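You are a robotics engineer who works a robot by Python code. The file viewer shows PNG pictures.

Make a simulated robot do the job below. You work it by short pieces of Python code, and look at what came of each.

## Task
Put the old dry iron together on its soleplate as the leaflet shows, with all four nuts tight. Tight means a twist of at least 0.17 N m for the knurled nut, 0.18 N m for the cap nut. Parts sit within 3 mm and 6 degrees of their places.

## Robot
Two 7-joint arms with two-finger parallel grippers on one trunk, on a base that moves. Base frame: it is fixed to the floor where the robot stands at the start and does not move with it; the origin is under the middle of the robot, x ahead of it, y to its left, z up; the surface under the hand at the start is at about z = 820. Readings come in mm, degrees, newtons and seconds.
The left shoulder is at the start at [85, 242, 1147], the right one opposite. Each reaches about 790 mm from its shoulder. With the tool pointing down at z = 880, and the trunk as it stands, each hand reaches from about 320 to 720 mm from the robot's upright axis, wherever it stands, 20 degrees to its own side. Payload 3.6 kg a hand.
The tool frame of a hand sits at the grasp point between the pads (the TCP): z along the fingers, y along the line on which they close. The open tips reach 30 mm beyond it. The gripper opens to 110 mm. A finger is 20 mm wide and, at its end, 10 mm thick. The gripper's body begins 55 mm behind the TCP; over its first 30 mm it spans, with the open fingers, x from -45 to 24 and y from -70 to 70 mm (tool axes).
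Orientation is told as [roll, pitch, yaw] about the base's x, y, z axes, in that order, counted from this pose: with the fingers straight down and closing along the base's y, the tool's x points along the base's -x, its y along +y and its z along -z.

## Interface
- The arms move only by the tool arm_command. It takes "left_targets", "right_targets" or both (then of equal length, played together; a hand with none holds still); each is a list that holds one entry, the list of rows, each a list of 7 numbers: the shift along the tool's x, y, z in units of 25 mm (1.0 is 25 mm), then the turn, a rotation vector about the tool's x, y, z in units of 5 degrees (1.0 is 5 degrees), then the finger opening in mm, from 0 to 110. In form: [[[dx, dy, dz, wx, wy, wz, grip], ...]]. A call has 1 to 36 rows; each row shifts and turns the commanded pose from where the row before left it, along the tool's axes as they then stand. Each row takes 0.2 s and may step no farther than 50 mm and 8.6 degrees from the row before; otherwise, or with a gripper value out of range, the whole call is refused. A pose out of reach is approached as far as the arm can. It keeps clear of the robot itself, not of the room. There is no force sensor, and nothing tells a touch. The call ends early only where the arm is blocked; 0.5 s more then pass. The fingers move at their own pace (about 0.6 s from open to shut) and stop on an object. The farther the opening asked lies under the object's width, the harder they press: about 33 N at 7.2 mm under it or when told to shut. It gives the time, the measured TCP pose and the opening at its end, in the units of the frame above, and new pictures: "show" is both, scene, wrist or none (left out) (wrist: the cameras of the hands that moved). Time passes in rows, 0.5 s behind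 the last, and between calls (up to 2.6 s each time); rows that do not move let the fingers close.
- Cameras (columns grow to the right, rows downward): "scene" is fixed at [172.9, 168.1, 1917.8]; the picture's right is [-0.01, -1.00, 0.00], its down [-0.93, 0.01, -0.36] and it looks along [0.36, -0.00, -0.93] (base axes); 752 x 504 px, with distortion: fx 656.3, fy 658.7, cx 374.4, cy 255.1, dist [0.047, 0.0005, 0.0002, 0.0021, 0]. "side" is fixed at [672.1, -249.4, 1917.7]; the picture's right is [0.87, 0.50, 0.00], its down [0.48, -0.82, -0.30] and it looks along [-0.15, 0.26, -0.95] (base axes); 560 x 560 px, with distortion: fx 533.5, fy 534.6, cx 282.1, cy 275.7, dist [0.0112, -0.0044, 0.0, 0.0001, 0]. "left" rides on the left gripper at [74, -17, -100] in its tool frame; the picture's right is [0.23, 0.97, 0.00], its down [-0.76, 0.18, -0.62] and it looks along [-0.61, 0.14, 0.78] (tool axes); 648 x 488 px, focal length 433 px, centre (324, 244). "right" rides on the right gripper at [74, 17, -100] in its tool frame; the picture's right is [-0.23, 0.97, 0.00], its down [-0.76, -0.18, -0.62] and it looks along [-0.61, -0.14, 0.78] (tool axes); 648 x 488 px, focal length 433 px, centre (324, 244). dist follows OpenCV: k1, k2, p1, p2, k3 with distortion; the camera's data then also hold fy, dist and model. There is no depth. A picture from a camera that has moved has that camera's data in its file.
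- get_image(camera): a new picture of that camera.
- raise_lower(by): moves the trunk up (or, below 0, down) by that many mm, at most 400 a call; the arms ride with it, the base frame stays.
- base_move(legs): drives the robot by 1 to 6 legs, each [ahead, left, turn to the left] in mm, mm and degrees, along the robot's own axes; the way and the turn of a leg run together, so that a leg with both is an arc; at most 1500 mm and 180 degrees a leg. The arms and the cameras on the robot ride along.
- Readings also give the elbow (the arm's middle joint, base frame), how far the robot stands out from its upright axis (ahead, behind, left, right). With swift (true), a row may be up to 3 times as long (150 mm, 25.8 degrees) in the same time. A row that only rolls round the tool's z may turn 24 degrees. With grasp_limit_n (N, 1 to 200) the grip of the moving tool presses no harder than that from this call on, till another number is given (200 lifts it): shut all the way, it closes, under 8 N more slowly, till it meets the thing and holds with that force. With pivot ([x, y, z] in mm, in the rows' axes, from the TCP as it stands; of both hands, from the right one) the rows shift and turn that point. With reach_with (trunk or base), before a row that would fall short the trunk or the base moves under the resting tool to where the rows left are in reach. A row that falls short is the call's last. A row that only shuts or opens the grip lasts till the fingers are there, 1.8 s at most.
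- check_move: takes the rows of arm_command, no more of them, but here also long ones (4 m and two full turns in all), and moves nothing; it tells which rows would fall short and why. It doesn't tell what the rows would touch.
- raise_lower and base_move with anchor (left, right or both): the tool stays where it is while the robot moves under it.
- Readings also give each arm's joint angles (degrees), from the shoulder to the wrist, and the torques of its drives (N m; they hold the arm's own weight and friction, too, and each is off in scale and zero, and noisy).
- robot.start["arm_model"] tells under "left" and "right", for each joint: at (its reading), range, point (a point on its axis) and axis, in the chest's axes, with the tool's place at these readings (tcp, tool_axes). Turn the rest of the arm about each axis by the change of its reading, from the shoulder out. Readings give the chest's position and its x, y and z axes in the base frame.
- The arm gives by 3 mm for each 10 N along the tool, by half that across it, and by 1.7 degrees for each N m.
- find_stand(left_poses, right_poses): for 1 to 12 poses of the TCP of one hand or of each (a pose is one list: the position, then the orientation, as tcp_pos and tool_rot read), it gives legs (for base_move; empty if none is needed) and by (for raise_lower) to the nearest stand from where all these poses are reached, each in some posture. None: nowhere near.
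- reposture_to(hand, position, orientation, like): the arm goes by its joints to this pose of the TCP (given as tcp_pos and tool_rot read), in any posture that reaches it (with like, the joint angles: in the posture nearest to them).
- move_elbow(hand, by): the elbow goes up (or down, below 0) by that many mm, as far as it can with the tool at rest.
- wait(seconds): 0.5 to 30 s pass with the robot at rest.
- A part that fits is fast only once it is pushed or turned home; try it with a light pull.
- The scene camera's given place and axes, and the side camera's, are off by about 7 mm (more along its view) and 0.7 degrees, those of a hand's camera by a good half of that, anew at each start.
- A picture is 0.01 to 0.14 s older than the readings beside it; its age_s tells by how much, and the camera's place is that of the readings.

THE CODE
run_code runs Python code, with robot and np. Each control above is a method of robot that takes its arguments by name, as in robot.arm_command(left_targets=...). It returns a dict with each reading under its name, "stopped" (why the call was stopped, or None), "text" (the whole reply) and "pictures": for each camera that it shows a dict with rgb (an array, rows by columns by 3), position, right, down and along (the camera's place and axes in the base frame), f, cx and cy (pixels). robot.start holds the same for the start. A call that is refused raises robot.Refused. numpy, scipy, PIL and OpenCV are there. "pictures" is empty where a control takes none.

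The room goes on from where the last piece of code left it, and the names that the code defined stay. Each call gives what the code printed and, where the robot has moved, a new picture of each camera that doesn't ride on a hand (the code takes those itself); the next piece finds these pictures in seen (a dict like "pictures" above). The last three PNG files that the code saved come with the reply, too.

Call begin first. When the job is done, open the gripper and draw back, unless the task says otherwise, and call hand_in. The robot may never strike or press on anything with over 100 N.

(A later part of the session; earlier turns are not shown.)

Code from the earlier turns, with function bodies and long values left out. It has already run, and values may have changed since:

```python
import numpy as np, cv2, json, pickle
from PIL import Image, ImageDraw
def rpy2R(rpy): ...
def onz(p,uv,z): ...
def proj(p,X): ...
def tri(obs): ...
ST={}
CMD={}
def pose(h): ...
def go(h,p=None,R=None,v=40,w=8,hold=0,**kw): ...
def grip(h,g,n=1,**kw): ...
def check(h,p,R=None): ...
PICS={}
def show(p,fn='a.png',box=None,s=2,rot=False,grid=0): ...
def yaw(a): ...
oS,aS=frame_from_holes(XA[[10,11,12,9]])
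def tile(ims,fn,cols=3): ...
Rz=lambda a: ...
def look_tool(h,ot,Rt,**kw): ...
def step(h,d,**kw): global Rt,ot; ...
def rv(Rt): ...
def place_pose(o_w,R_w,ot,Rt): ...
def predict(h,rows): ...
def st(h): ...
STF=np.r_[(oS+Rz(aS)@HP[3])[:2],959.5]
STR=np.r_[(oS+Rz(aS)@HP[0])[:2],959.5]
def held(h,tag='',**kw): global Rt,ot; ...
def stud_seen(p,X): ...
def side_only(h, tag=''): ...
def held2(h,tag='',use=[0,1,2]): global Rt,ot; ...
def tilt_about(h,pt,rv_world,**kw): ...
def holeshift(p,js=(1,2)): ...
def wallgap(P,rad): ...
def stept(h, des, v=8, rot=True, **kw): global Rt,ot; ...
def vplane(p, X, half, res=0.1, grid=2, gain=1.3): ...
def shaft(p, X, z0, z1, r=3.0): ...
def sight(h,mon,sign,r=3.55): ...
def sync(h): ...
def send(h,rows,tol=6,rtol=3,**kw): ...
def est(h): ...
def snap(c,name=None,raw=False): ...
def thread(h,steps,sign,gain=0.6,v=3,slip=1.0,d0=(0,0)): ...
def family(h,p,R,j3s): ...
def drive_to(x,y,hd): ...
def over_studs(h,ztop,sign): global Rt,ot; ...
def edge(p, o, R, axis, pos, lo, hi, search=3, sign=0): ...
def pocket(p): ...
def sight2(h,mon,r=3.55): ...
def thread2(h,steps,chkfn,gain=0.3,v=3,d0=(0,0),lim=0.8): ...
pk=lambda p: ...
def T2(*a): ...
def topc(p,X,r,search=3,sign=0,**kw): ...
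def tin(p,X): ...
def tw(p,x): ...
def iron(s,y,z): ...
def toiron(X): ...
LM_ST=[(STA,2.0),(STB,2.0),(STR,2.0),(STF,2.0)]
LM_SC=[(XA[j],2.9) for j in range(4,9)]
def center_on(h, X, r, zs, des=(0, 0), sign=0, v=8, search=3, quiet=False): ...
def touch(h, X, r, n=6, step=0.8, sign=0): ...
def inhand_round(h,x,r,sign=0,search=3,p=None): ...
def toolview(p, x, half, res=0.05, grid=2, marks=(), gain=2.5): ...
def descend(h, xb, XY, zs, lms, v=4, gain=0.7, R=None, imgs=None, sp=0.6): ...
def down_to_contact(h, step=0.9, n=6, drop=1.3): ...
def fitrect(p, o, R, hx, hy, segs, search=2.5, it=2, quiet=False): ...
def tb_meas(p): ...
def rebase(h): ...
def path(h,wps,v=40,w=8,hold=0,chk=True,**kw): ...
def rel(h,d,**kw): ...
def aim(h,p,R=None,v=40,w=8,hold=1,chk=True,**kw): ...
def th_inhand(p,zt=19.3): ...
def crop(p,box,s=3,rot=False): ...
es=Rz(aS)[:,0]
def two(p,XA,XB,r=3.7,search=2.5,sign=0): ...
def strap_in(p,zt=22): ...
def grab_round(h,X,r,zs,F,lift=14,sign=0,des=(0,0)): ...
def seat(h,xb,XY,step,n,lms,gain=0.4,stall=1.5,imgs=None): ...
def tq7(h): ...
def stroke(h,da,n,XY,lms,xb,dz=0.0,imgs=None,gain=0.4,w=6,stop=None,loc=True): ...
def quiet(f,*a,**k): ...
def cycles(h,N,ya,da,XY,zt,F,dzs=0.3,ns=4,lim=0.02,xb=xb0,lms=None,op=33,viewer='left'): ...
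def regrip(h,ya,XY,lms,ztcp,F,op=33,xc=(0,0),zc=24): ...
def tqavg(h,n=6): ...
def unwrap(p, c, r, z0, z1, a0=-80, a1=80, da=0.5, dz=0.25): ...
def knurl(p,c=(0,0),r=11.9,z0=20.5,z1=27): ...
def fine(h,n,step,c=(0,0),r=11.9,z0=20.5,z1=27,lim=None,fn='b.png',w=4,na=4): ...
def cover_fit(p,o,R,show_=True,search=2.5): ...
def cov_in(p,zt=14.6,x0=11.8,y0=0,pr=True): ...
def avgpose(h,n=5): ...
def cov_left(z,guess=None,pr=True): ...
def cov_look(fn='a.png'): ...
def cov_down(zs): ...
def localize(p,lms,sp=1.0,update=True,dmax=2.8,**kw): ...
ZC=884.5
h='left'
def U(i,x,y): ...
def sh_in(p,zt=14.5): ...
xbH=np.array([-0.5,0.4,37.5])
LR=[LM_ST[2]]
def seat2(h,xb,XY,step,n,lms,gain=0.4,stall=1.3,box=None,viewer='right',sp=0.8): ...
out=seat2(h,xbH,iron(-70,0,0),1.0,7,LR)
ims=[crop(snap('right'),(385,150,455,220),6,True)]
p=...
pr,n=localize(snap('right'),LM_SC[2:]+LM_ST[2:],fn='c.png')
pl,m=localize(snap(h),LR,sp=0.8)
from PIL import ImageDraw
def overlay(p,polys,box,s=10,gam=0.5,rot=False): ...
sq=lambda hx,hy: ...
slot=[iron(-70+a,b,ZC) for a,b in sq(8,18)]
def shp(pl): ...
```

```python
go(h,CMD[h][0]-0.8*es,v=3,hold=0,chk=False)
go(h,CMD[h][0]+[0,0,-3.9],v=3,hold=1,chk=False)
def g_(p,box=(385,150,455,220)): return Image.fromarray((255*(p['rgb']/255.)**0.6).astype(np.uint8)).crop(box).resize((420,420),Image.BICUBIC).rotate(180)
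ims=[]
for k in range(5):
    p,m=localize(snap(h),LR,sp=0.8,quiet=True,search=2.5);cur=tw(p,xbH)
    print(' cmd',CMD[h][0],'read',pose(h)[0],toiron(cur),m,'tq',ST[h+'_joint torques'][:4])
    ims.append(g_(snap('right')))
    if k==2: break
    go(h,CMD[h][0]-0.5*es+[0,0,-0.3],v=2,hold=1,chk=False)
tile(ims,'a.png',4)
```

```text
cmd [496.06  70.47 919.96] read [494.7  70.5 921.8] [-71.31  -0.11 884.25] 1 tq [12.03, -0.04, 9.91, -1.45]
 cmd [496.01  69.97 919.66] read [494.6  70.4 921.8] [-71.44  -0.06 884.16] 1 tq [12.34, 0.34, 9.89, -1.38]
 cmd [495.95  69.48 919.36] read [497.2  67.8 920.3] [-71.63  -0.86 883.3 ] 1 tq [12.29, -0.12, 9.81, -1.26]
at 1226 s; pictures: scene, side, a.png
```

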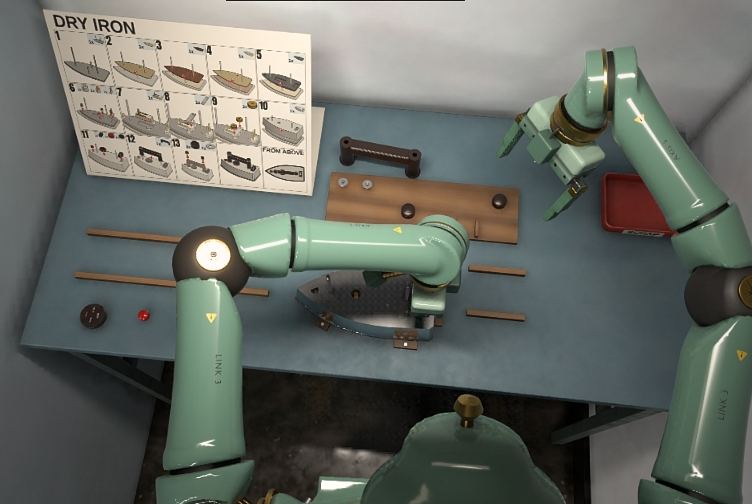

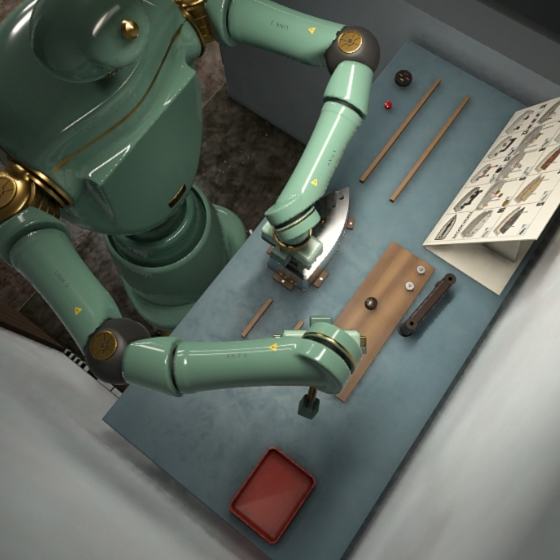

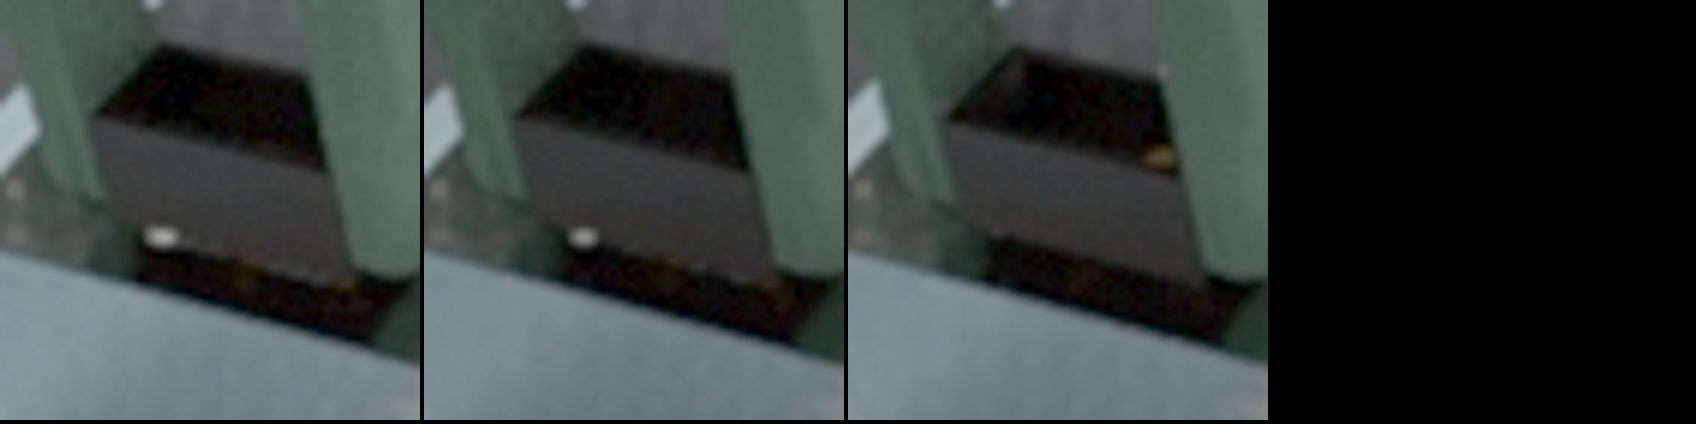

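```python
ims=[]
for k in range(5):
    go(h,CMD[h][0]+[0,0,-1.0]+0.15*es*(k==0),v=2,hold=1,chk=False)
    p,m=localize(snap(h),LR,sp=0.8,quiet=True,search=2.5);cur=tw(p,xbH)
    print(' cmd',CMD[h][0],'read',pose(h)[0],toiron(cur),m,'tq',ST[h+'_joint torques'][:4])
    ims.append(g_(snap('right')))
    if ST[h+'_joint torques'][2]<8.9: break
sh_in(p);tile(ims,'a.png',4)
```

```text
cmd [495.97  69.63 918.36] read [495.7  68.9 918.9] [-71.81  -0.25 882.08] 1 tq [12.02, -0.12, 9.88, -0.94]
 cmd [495.97  69.63 917.36] read [496.7  68.1 918.1] [-71.88  -0.42 880.79] 1 tq [12.03, -0.27, 9.85, -0.95]
 cmd [495.97  69.63 916.36] read [495.2  69.3 917.2] [-72.08  -0.06 879.94] 1 tq [12.02, 0.05, 9.93, -0.8]
 cmd [495.97  69.63 915.36] read [495.7  69.5 916.9] [-71.84  -0.66 879.37] 1 tq [12.3, 0.05, 9.92, -0.82]
 cmd [495.97  69.63 914.36] read [495.7  69.1 916.9] [-72.29  -0.6  879.13] 1 tq [11.04, -0.17, 8.49, -1.96]
 rect [495.65  67.67 902.12] head -6.20 scale 0.9783 res [-0.22 -0.18 -0.2   0.31  0.29 -0.32  0.32]
  in tool [-0.52 -0.17 14.5 ] yaw -0.00
at 1229 s; pictures: scene, side, a.png
```

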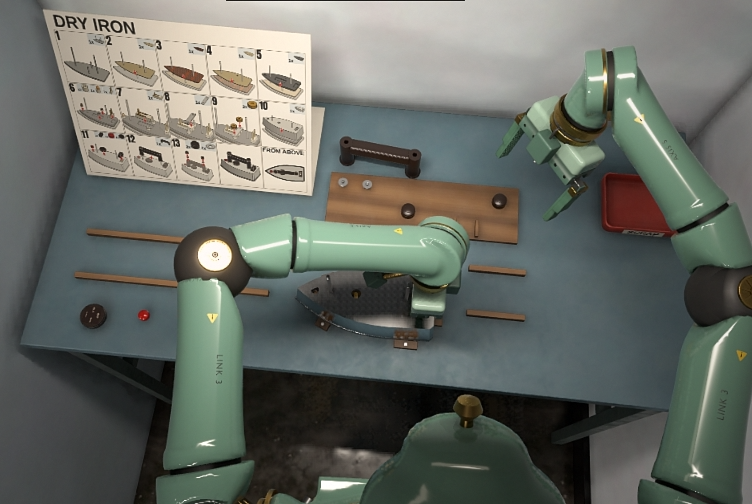

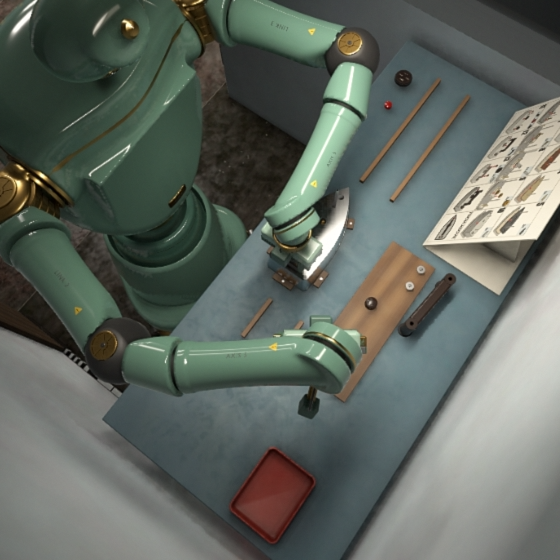

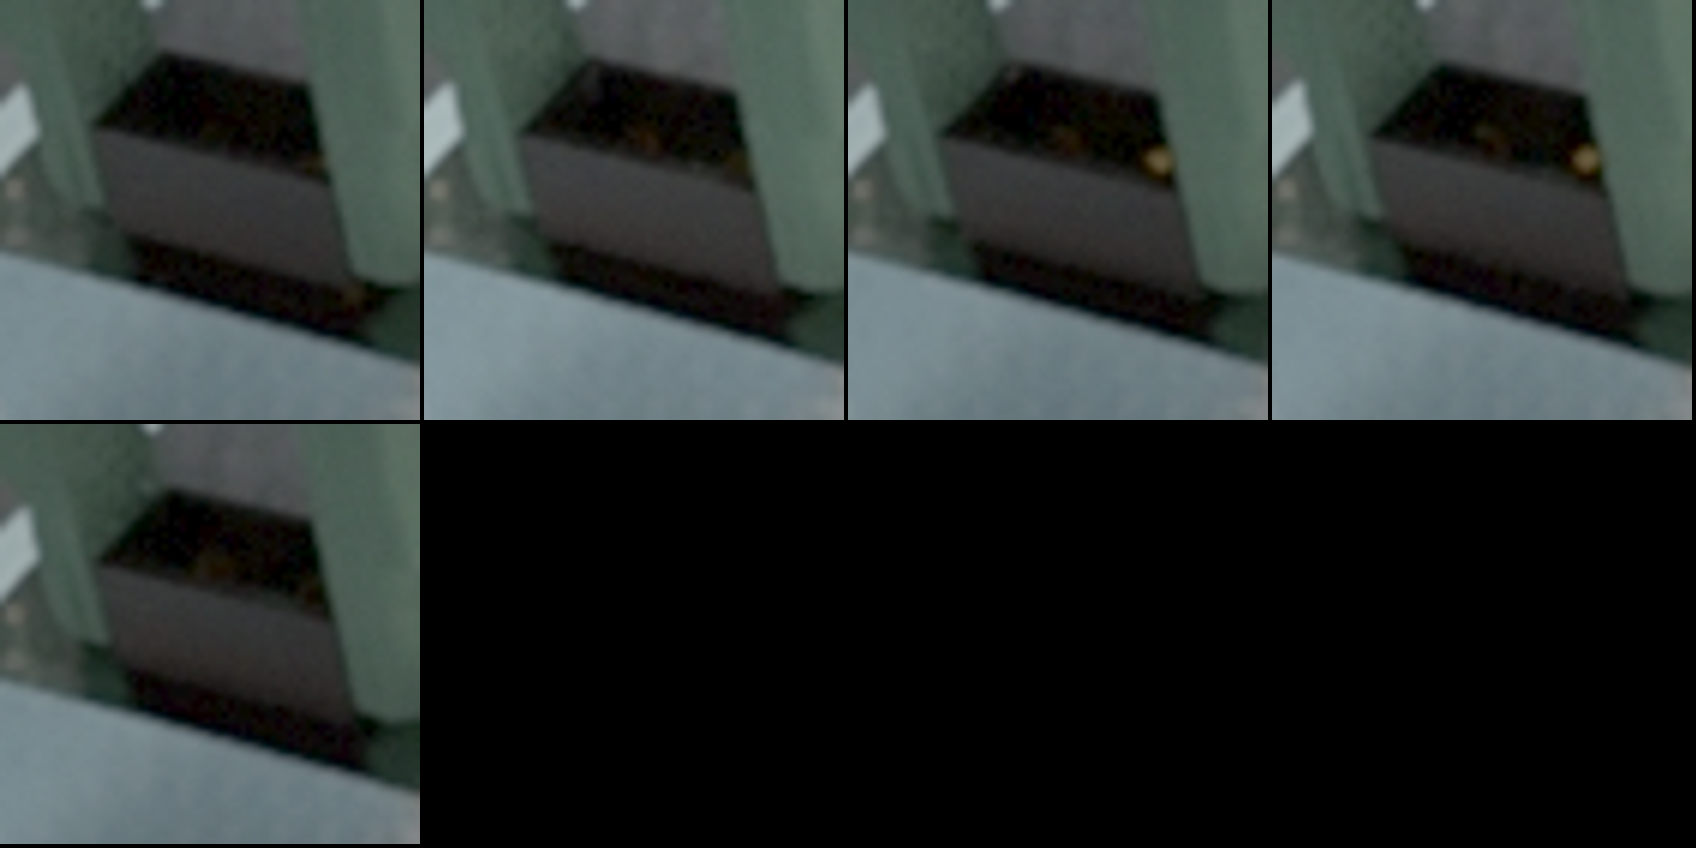

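```python
go(h,CMD[h][0]+[0,0,0.7],v=3,hold=0,chk=False)
grip(h,52,2);rebase(h)
rel(h,[0,0,50],v=12,hold=1,chk=False)
p=snap(h,'sh5')
for z in (903,904.5,906):
    o,R=fitrect(p,iron(-70,0,z),Rz(aS-90),21,10,[(1,-1,-18,-8),(1,-1,-5,5),(1,1,-18,-8),(1,1,-5,3),(0,1,-8,-1),(0,-1,-8,-1),(0,-1,1,8)],search=2);print(toiron(o))
show(p,'a.png',box=(190,0,460,250),s=4)
rel(h,[0,0,60],v=25,hold=1,chk=False)
show(snap('right'),'c.png',box=(300,80,480,260),s=5,rot=True)
aim(h,iron(120,0,1025),yaw(aS-180),v=35)
p=snap(h,'cvL1');show(p,'b.png',s=2)
print([(toiron(a[0]),a[1],a[2]) for a in (topc(p,iron(42,0,ZC),7.5,search=2),topc(p,iron(111,0,ZC),6.3,search=2),topc(p,STF,2,search=2),topc(p,STR,2,search=2))]);st(h)
```

```text
rect [495.9   69.09 903.  ] head -9.46 scale 1.0014 res [ 0.98 -0.14 -0.64 -0.2   0.41  0.06 -0.47]
[-70.88  -0.08 903.  ]
 rect [495.74  69.65 904.5 ] head -5.97 scale 0.9959 res [ 0.02  0.05  0.   -0.07  0.03  0.   -0.03]
[-70.35   0.15 904.5 ]
 rect [495.61  70.35 906.  ] head -6.02 scale 0.9871 res [ 0.01  0.06  0.02 -0.08  0.01  0.02 -0.03]
[-69.67   0.35 906.  ]
[(array([ 41.12,  -0.8 , 884.5 ]), np.float64(7.68), np.float64(0.75)), (array([110.04,  -0.86, 884.5 ]), np.float64(6.33), np.float64(1.0)), (array([ 83.73,  -1.4 , 959.5 ]), np.float64(2.01), np.float64(1.0)), (array([-42.92,   0.29, 959.5 ]), np.float64(1.71), np.float64(0.6))]
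left t 1234.4 pos [516.4, 258.6, 1026.3] rot [0.0, 0.1, -96.3] open 51.5 cmd [ 516.45  258.8  1026.  ] J [121, 45, -103, 111, 137, -105, 5] elbowgap 219
at 1234 s; pictures: scene, side, a.png, c.png, b.png
```

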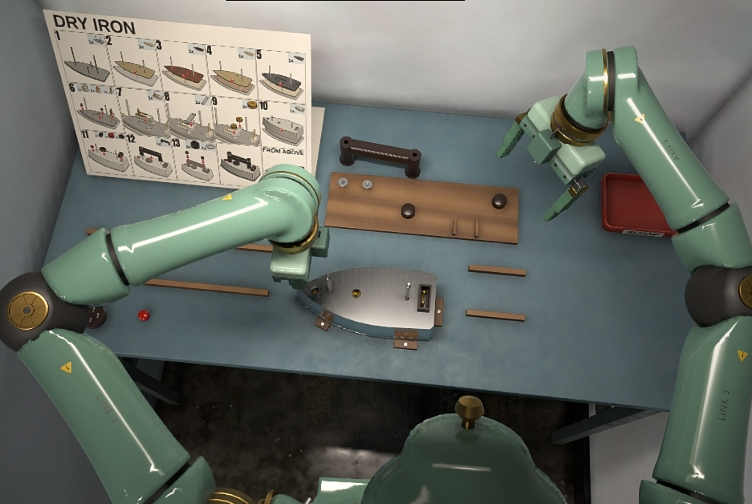

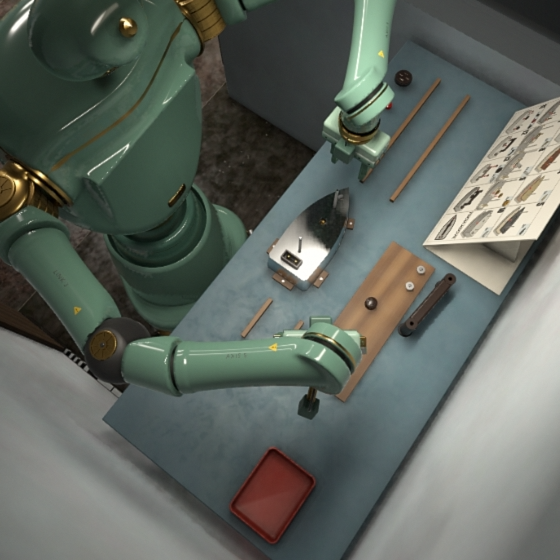

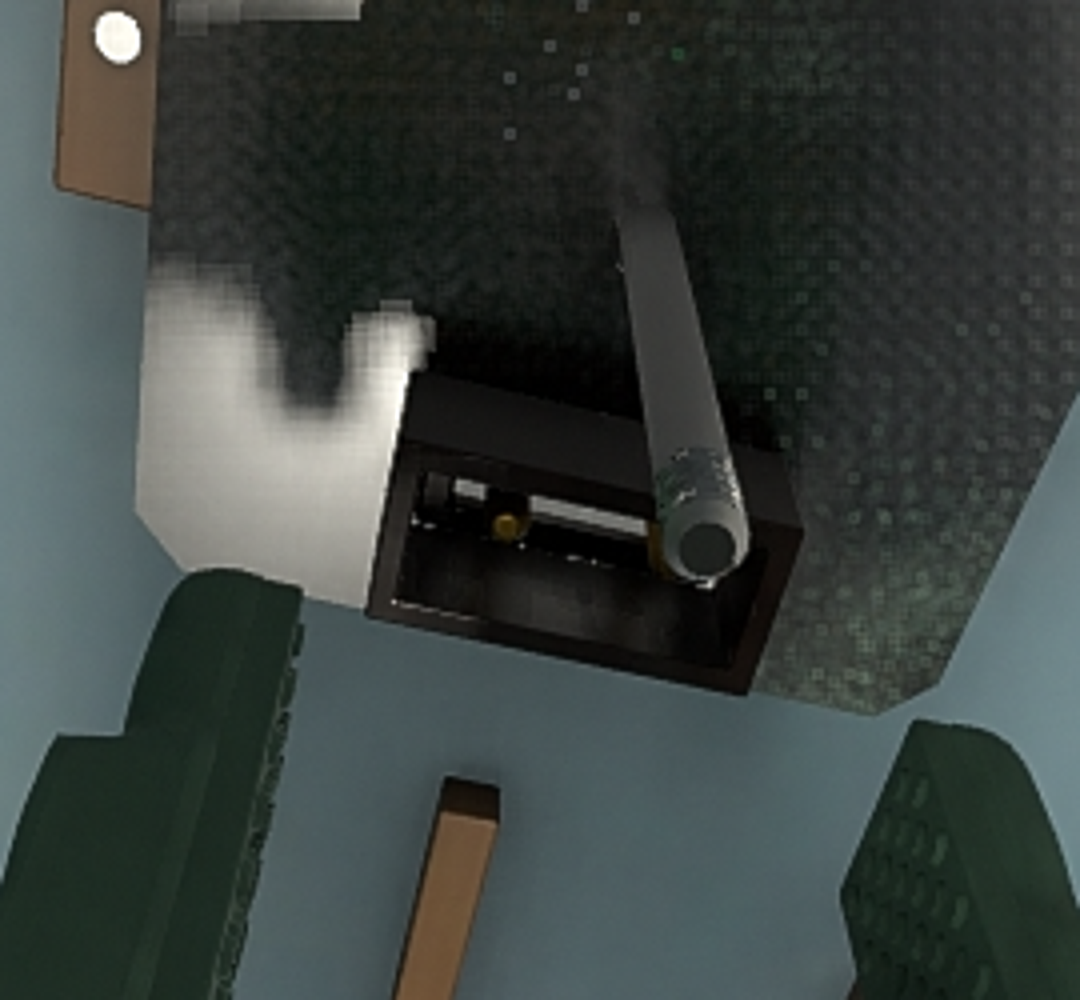

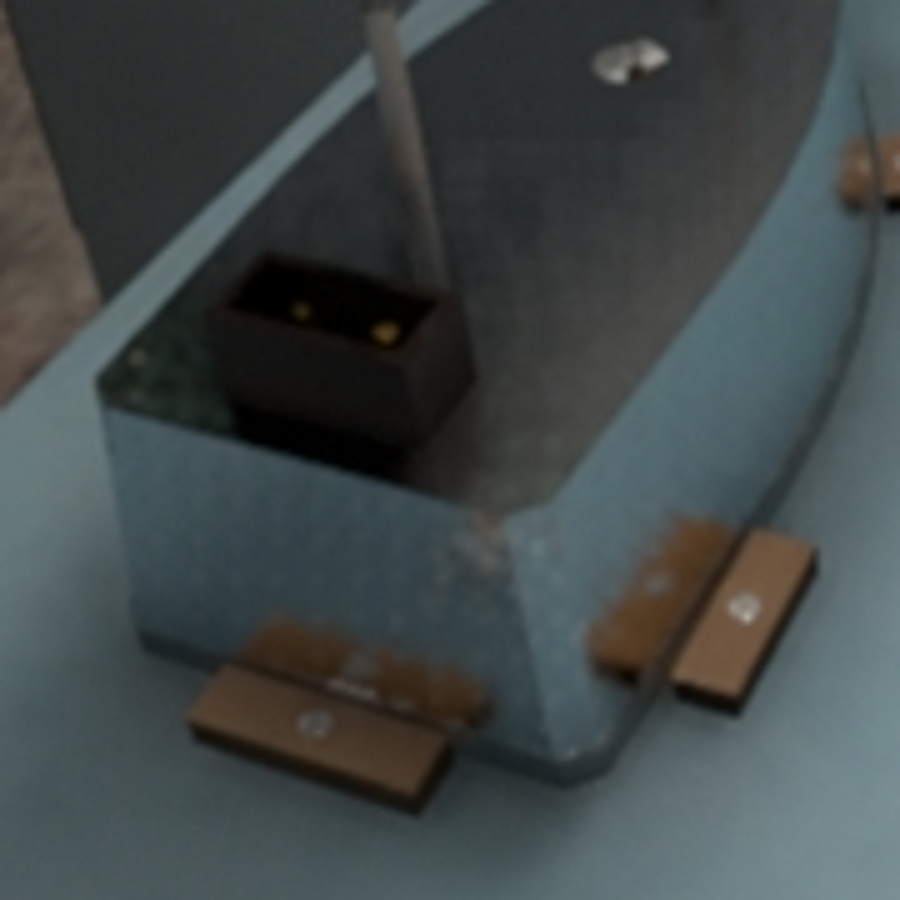

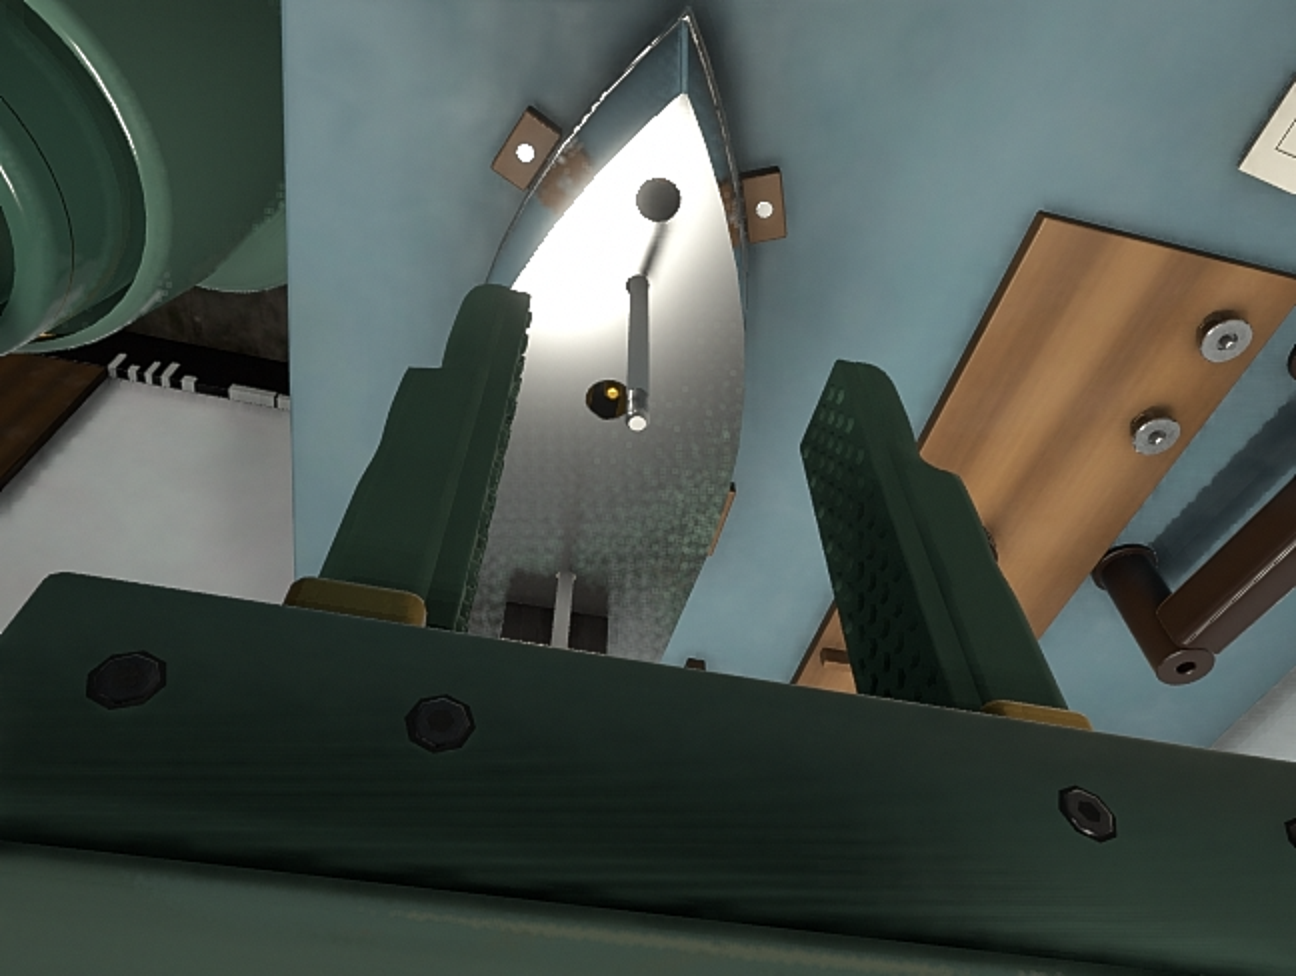

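```python
aim(h,[520,420,1020],yaw(-96),v=35)
aim(h,[490,570,920],yaw(-96),v=30);st(h)
pa=snap(h,'ld0');show(pa,'a.png',s=2)
aim(h,[520,500,895],rpy2R([0,-25,100-360+0]) if 0 else yaw(-96),v=30)
print(check(h,[540,590,885],rpy2R([0,-30,-170])));st(h)
```

```text
left t 1238.0 pos [490.4, 570.9, 918.8] rot [-0.1, -0.1, -96.1] open 51.5 cmd [490.67 571.16 919.83] J [106, 86, -102, 101, 120, -100, -47] elbowgap 113
every row is in reach
left t 1239.1 pos [519.9, 499.5, 894.6] rot [0.2, 0.2, -95.7] open 51.5 cmd [520.31 500.35 895.91] J [106, 76, -107, 103, 116, -92, -37] elbowgap 129
at 1239 s; pictures: scene, side, a.png
```

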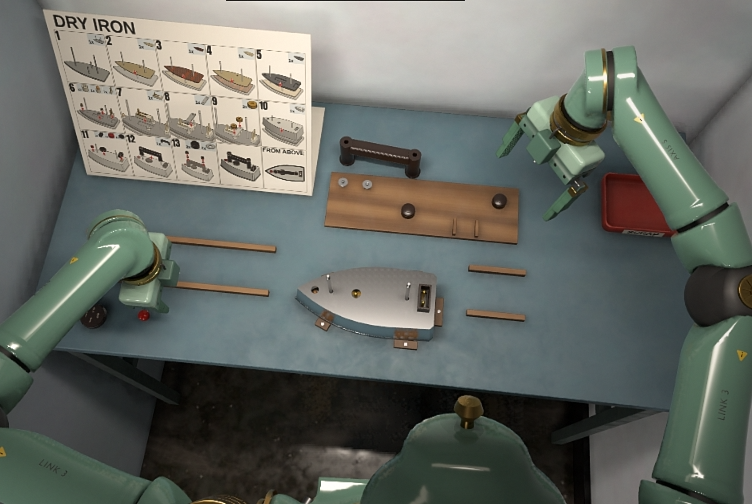

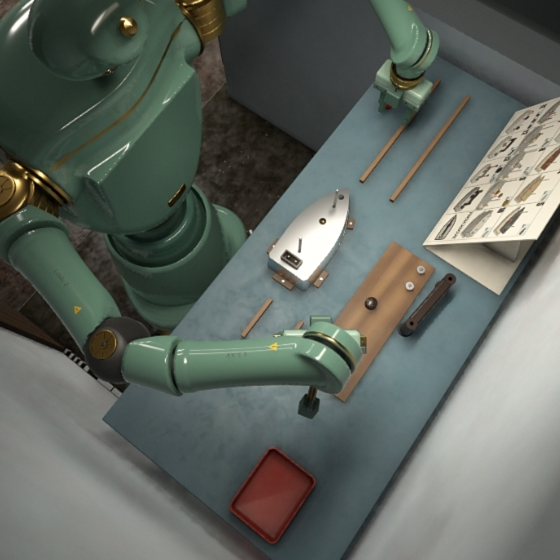

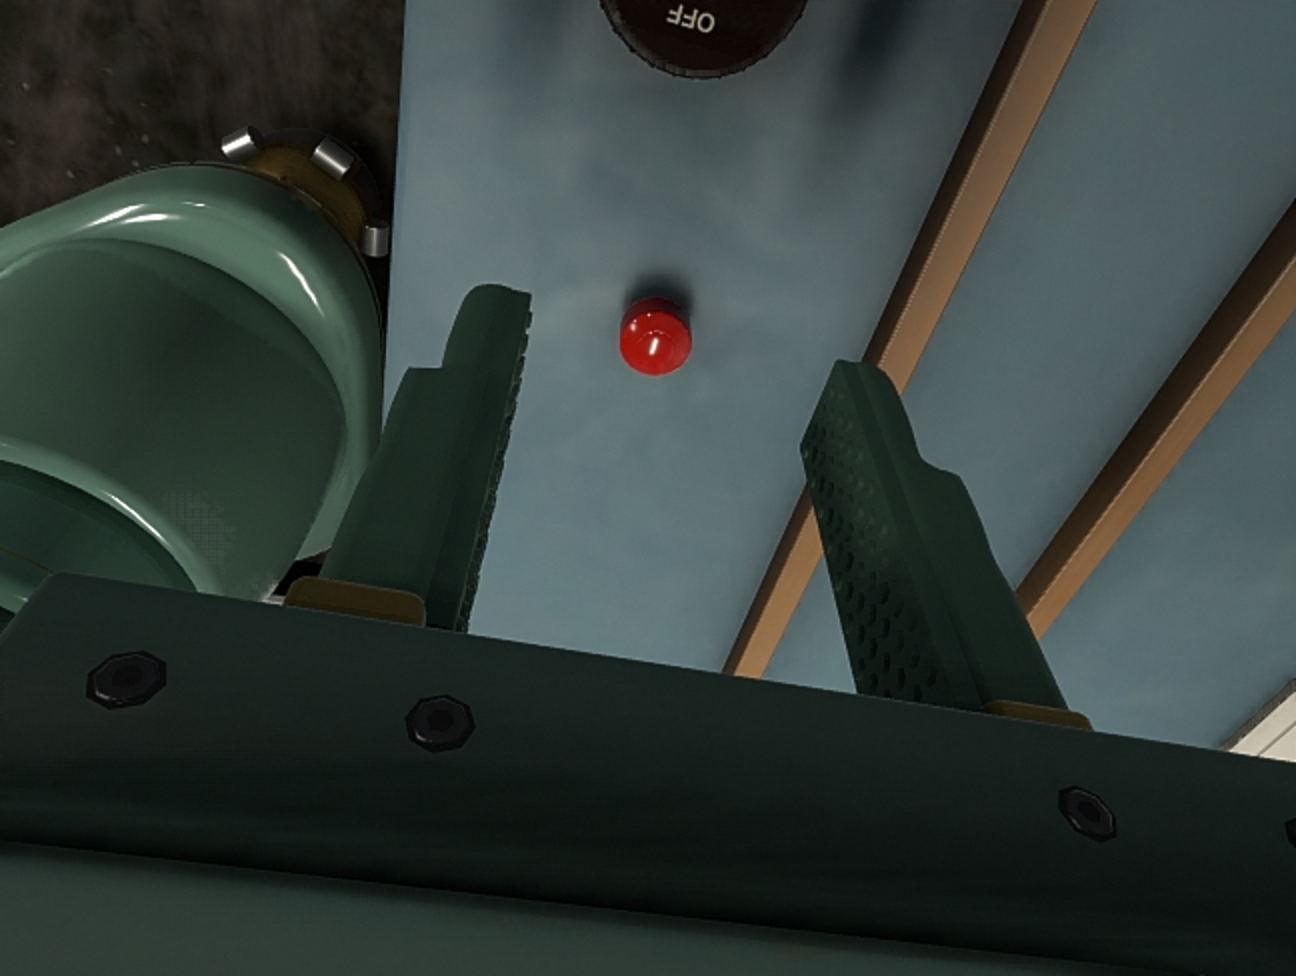

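```python
aim(h,[560,570,900],rpy2R([0,-20,-140]),v=30)
aim(h,[555,600,872],rpy2R([0,-38,-178]),v=25);st(h)
pb=snap(h,'ld1');show(pb,'a.png',s=2)
Xl=onz(PICS['ld0'],(655/2,340/2),830);print(Xl)
ims=[]
for q,X in ((pb,Xl),(pb,[486,645,830])):
    u=np.array(proj(q,np.array(X,float))).ravel();b=(int(u[0])-60,int(u[1])-50,int(u[0])+60,int(u[1])+50);print(b)
    ims.append(Image.fromarray((255*(q['rgb']/255.)**0.6).astype(np.uint8)).crop(b).resize((960,800),Image.BICUBIC).rotate(180))
tile(ims,'b.png',2)
```

```text
CHECK: left hand would fall short: row 6 (row 6: the arm is stretched; short by 7.0 mm and 7.0 degrees; the last pose is in reach with the trunk moved by -150.0 mm; with reach_with the robot looks for a place from which the rows are in reach)
Traceback (most recent call last):
  File "code167", line 2, in <module>
    aim(h,[555,600,872],rpy2R([0,-38,-178]),v=25);st(h)
    ~~~^^^^^^^^^^^^^^^^^^^^^^^^^^^^^^^^^^^^^^^^^^
  File "code88", line 14, in aim
    return go(h,np.array(p,float)-OFF[h],Rot.from_rotvec(-AOFF[h],degrees=True).as_matrix()@R,v=v,w=w,hold=hold,chk=chk,shift=True,**kw)
  File "code88", line 10, in path
    return _path(h,wps,v,w,hold,chk,**kw)
Halt
at 1241 s; pictures: scene, side
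```

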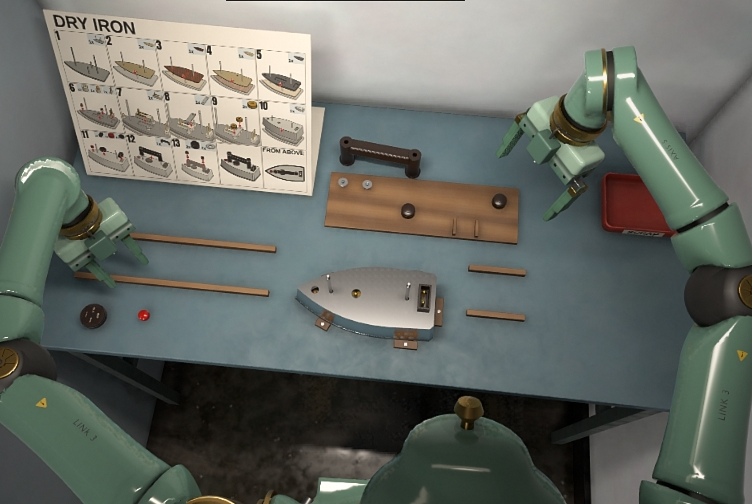

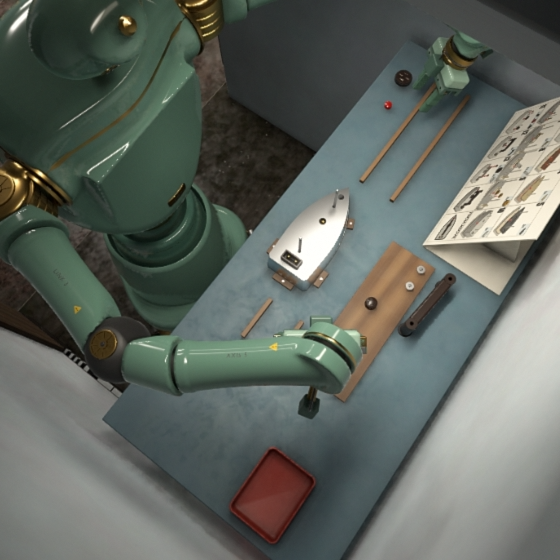

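```python
grip(h,100)
aim(h,[535,595,880],rpy2R([0,-30,-172]),v=25);st(h)
pb=snap(h,'ld1');show(pb,'a.png',s=2)
Xl=onz(PICS['ld0'],(655/2,340/2),830);print(Xl)
ims=[]
for q,X in ((pb,Xl),(pb,[486,645,830])):
    u=np.array(proj(q,np.array(X,float))).ravel();b=(int(u[0])-60,int(u[1])-50,int(u[0])+60,int(u[1])+50);print(b)
    ims.append(Image.fromarray((255*(q['rgb']/255.)**0.6).astype(np.uint8)).crop(b).resize((960,800),Image.BICUBIC).rotate(180))
tile(ims,'b.png',2)
```

```text
left t 1243.2 pos [536.0, 594.1, 878.9] rot [-0.3, -30.0, -172.1] open 100.3 cmd [535.55 595.65 881.6 ] J [93, 55, -101, 48, 148, -132, -128] elbowgap 182
[491.11 544.64 830.  ]
(354, 148, 474, 248)
(133, 90, 253, 190)
at 1243 s; pictures: scene, side, a.png, b.png
```

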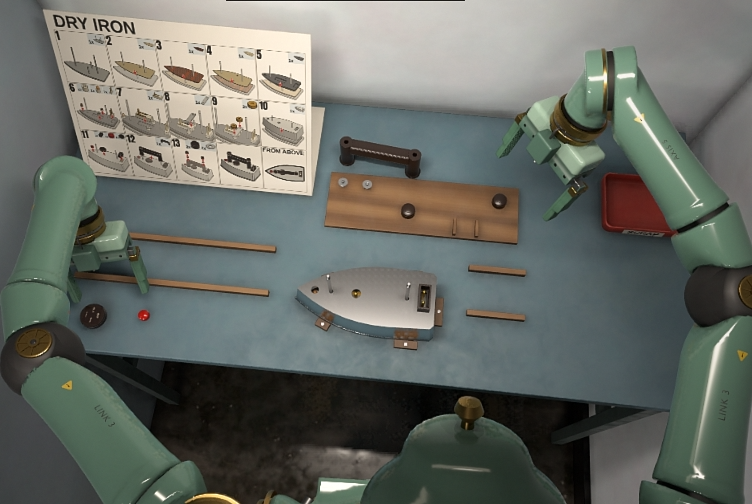

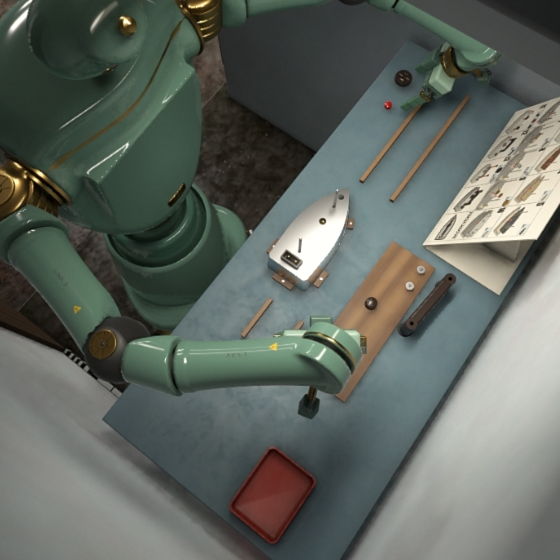

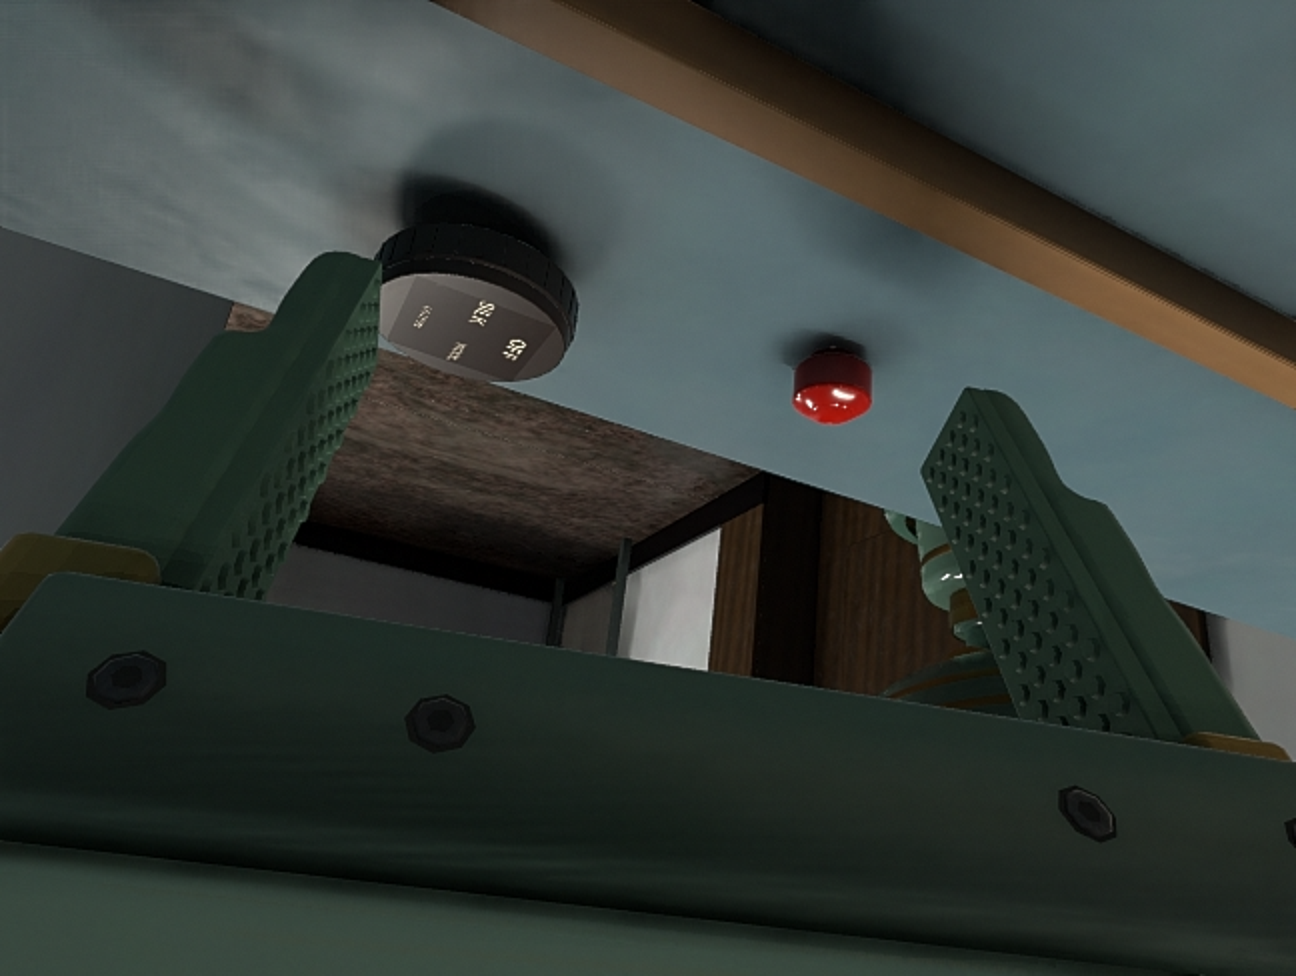

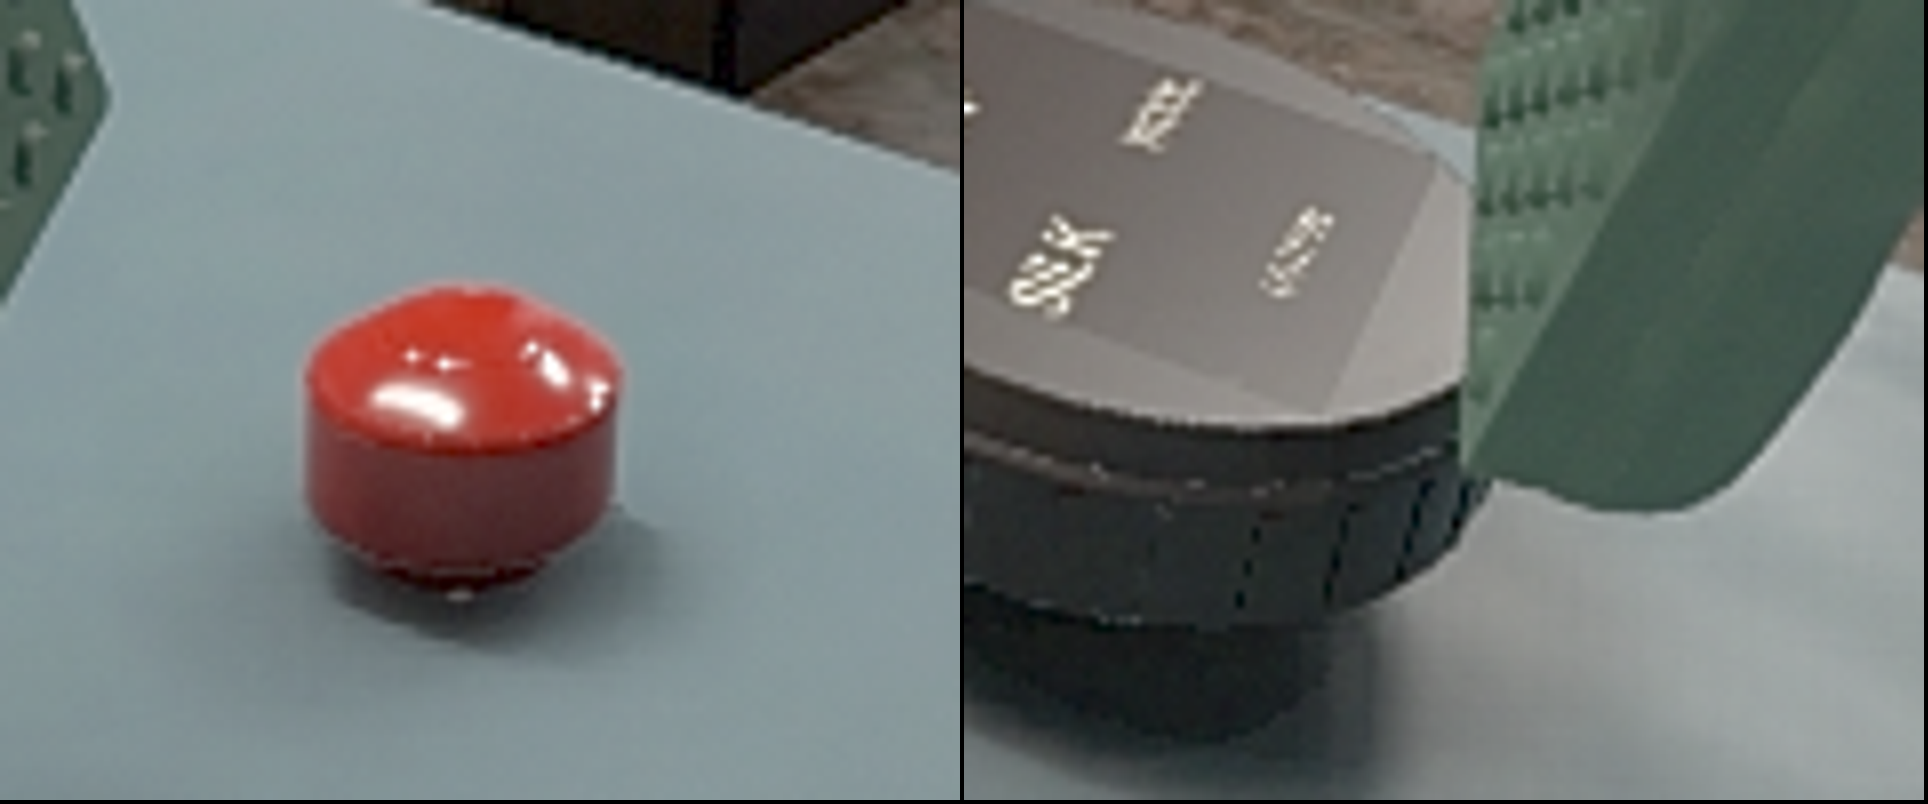

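```python
aim(h,[530,620,872],rpy2R([0,-33,-168]),v=20);st(h)
pc=snap(h,'ld2')
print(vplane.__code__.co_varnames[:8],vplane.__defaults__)
Ld=tri([(PICS['ld0'],(655/2-0.5,341/2-0.5)),(PICS['ld1'],(833/2-0.5,402/2-0.5))]);print(Ld)
Image.fromarray((255*(pc['rgb']/255.)**0.45).astype(np.uint8)).crop((200,60,460,240)).resize((1560,1080),Image.BICUBIC).rotate(180).save('a.png')
r=vplane(PICS['ld1'],np.array([Ld[0][0],Ld[0][1],828]),20,0.05,2);print(type(r))
if r is not None: r.save('b.png')
```

```text
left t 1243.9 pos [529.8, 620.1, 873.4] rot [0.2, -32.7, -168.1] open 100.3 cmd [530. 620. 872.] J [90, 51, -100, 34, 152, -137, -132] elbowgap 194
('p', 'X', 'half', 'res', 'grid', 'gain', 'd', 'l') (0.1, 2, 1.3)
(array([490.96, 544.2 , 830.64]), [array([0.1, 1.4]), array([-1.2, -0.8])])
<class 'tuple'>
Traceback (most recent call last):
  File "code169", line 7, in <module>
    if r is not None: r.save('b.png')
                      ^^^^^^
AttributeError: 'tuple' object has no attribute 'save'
at 1244 s; pictures: scene, side, a.png
```

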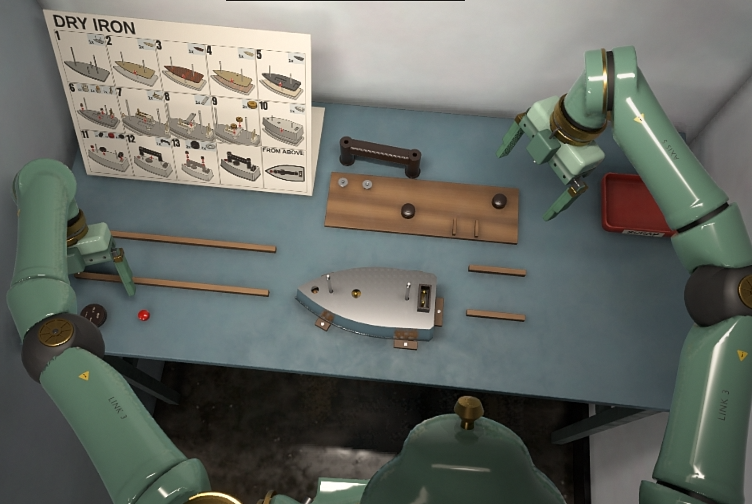

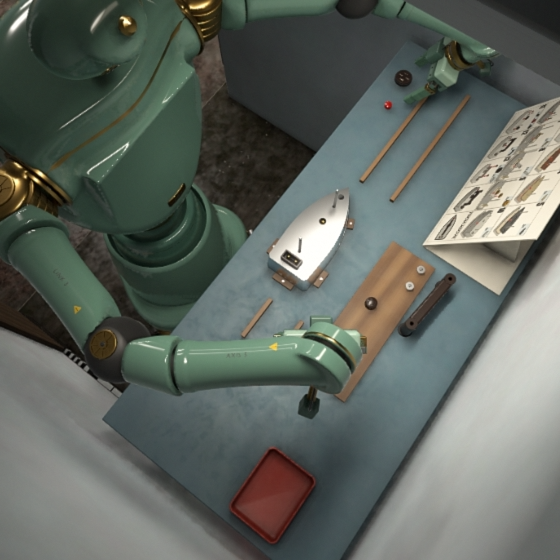

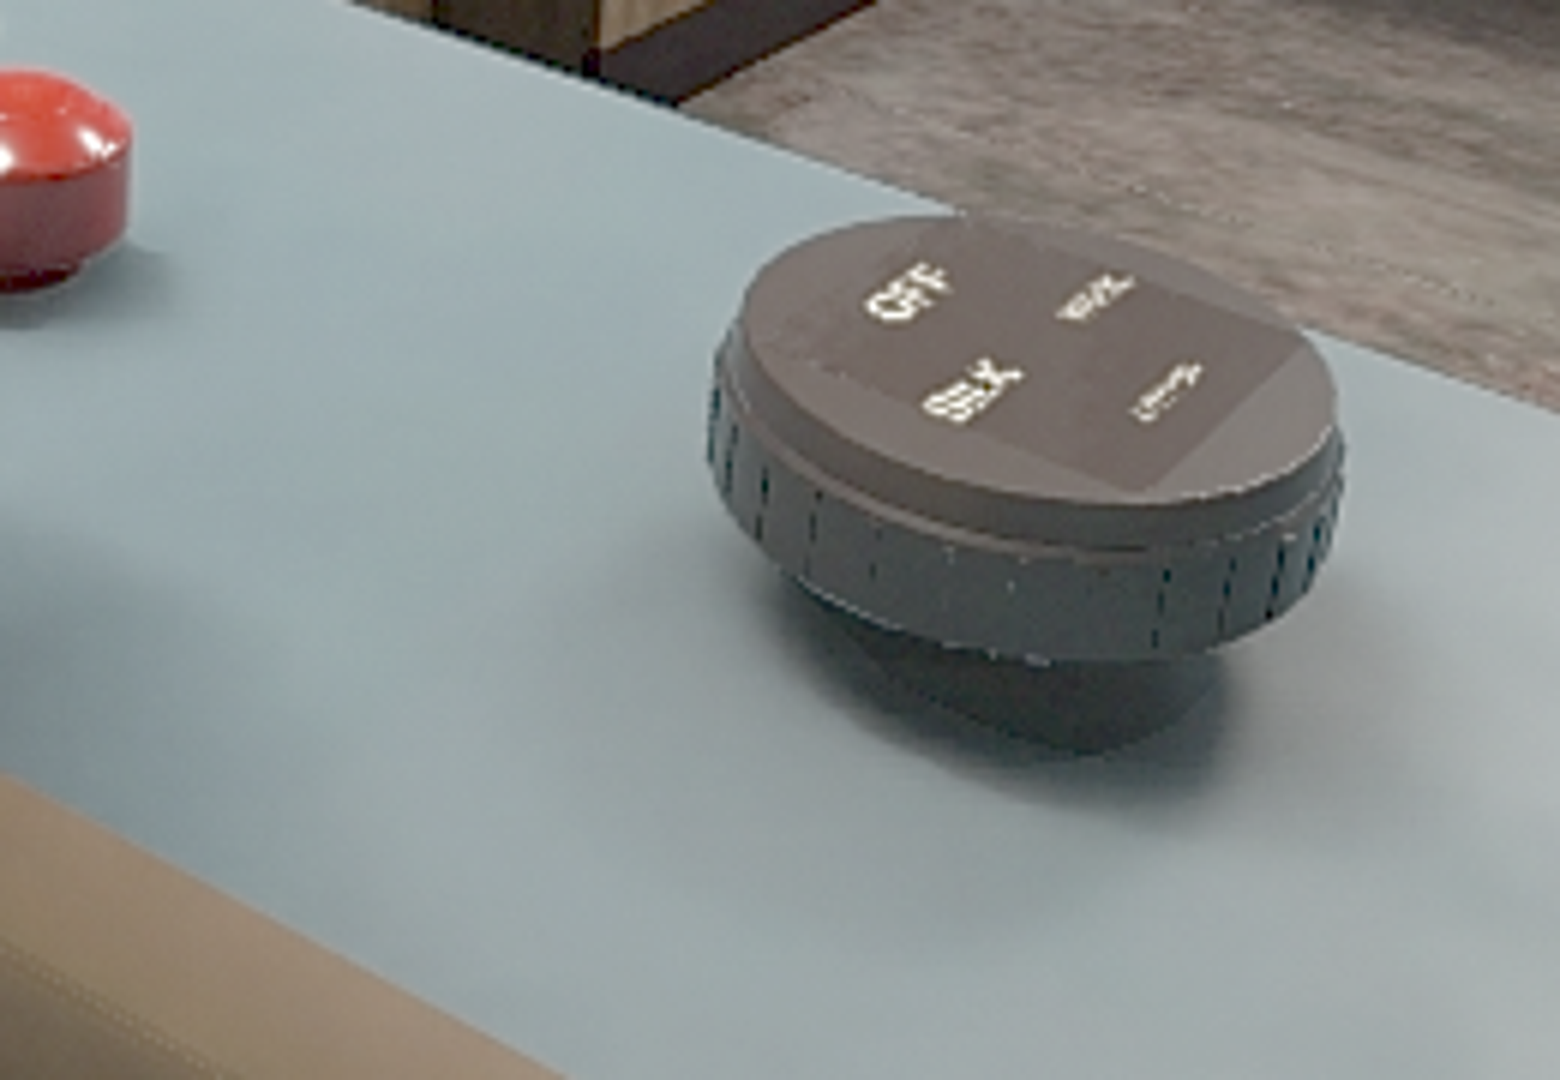

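```python
r=vplane(PICS['ld1'],np.array([Ld[0][0],Ld[0][1],828]),16,0.04,2);r[0].save('b.png')
pa=PICS['ld0']
for z in (829,831,833): print(z,topc(pa,[491,544.3,z],8.7,search=3),topc(PICS['ld1'],[491,544.3,z],8.7,search=3))
Xd=onz(pc,(460-1040/6,240-355/6),840);print(Xd)
for z in (836,838,840,842,844):
    X=onz(pc,(460-1040/6,240-355/6),z);print(z,topc(pc,X,21,search=4),topc(PICS['ld1'],X,21,search=4))
```

```text
829 (array([491.17, 543.05, 829.  ]), np.float64(8.86), np.float64(0.79)) (array([487.29, 541.81, 829.  ]), np.float64(8.92), np.float64(0.52))
831 (array([491.02, 544.16, 831.  ]), np.float64(8.77), np.float64(0.81)) (array([490.54, 543.63, 831.  ]), np.float64(8.74), np.float64(0.5))
833 (array([490.85, 545.27, 833.  ]), np.float64(8.66), np.float64(0.77)) (array([493.75, 545.42, 833.  ]), np.float64(8.59), np.float64(0.54))
[492.74 629.17 840.  ]
836 (array([483.83, 626.91, 836.  ]), np.float64(20.68), np.float64(0.79)) (array([485.14, 626.98, 836.  ]), np.float64(20.41), np.float64(0.71))
838 (array([487.2 , 628.72, 838.  ]), np.float64(20.94), np.float64(0.38)) (array([488.19, 628.02, 838.  ]), np.float64(20.8), np.float64(0.44))
840 (array([491.11, 629.68, 840.  ]), np.float64(20.44), np.float64(0.33)) (array([490.91, 627.97, 840.  ]), np.float64(20.84), np.float64(0.4))
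842 (array([494.21, 631.79, 842.  ]), np.float64(21.19), np.float64(0.33)) (array([493.7 , 627.44, 842.  ]), np.float64(20.96), np.float64(0.35))
844 (array([502.01, 631.83, 844.  ]), np.float64(20.91), np.float64(0.38)) (array([501.53, 628.87, 844.  ]), np.float64(21.0), np.float64(0.33))
at 1244 s; pictures: b.png
```

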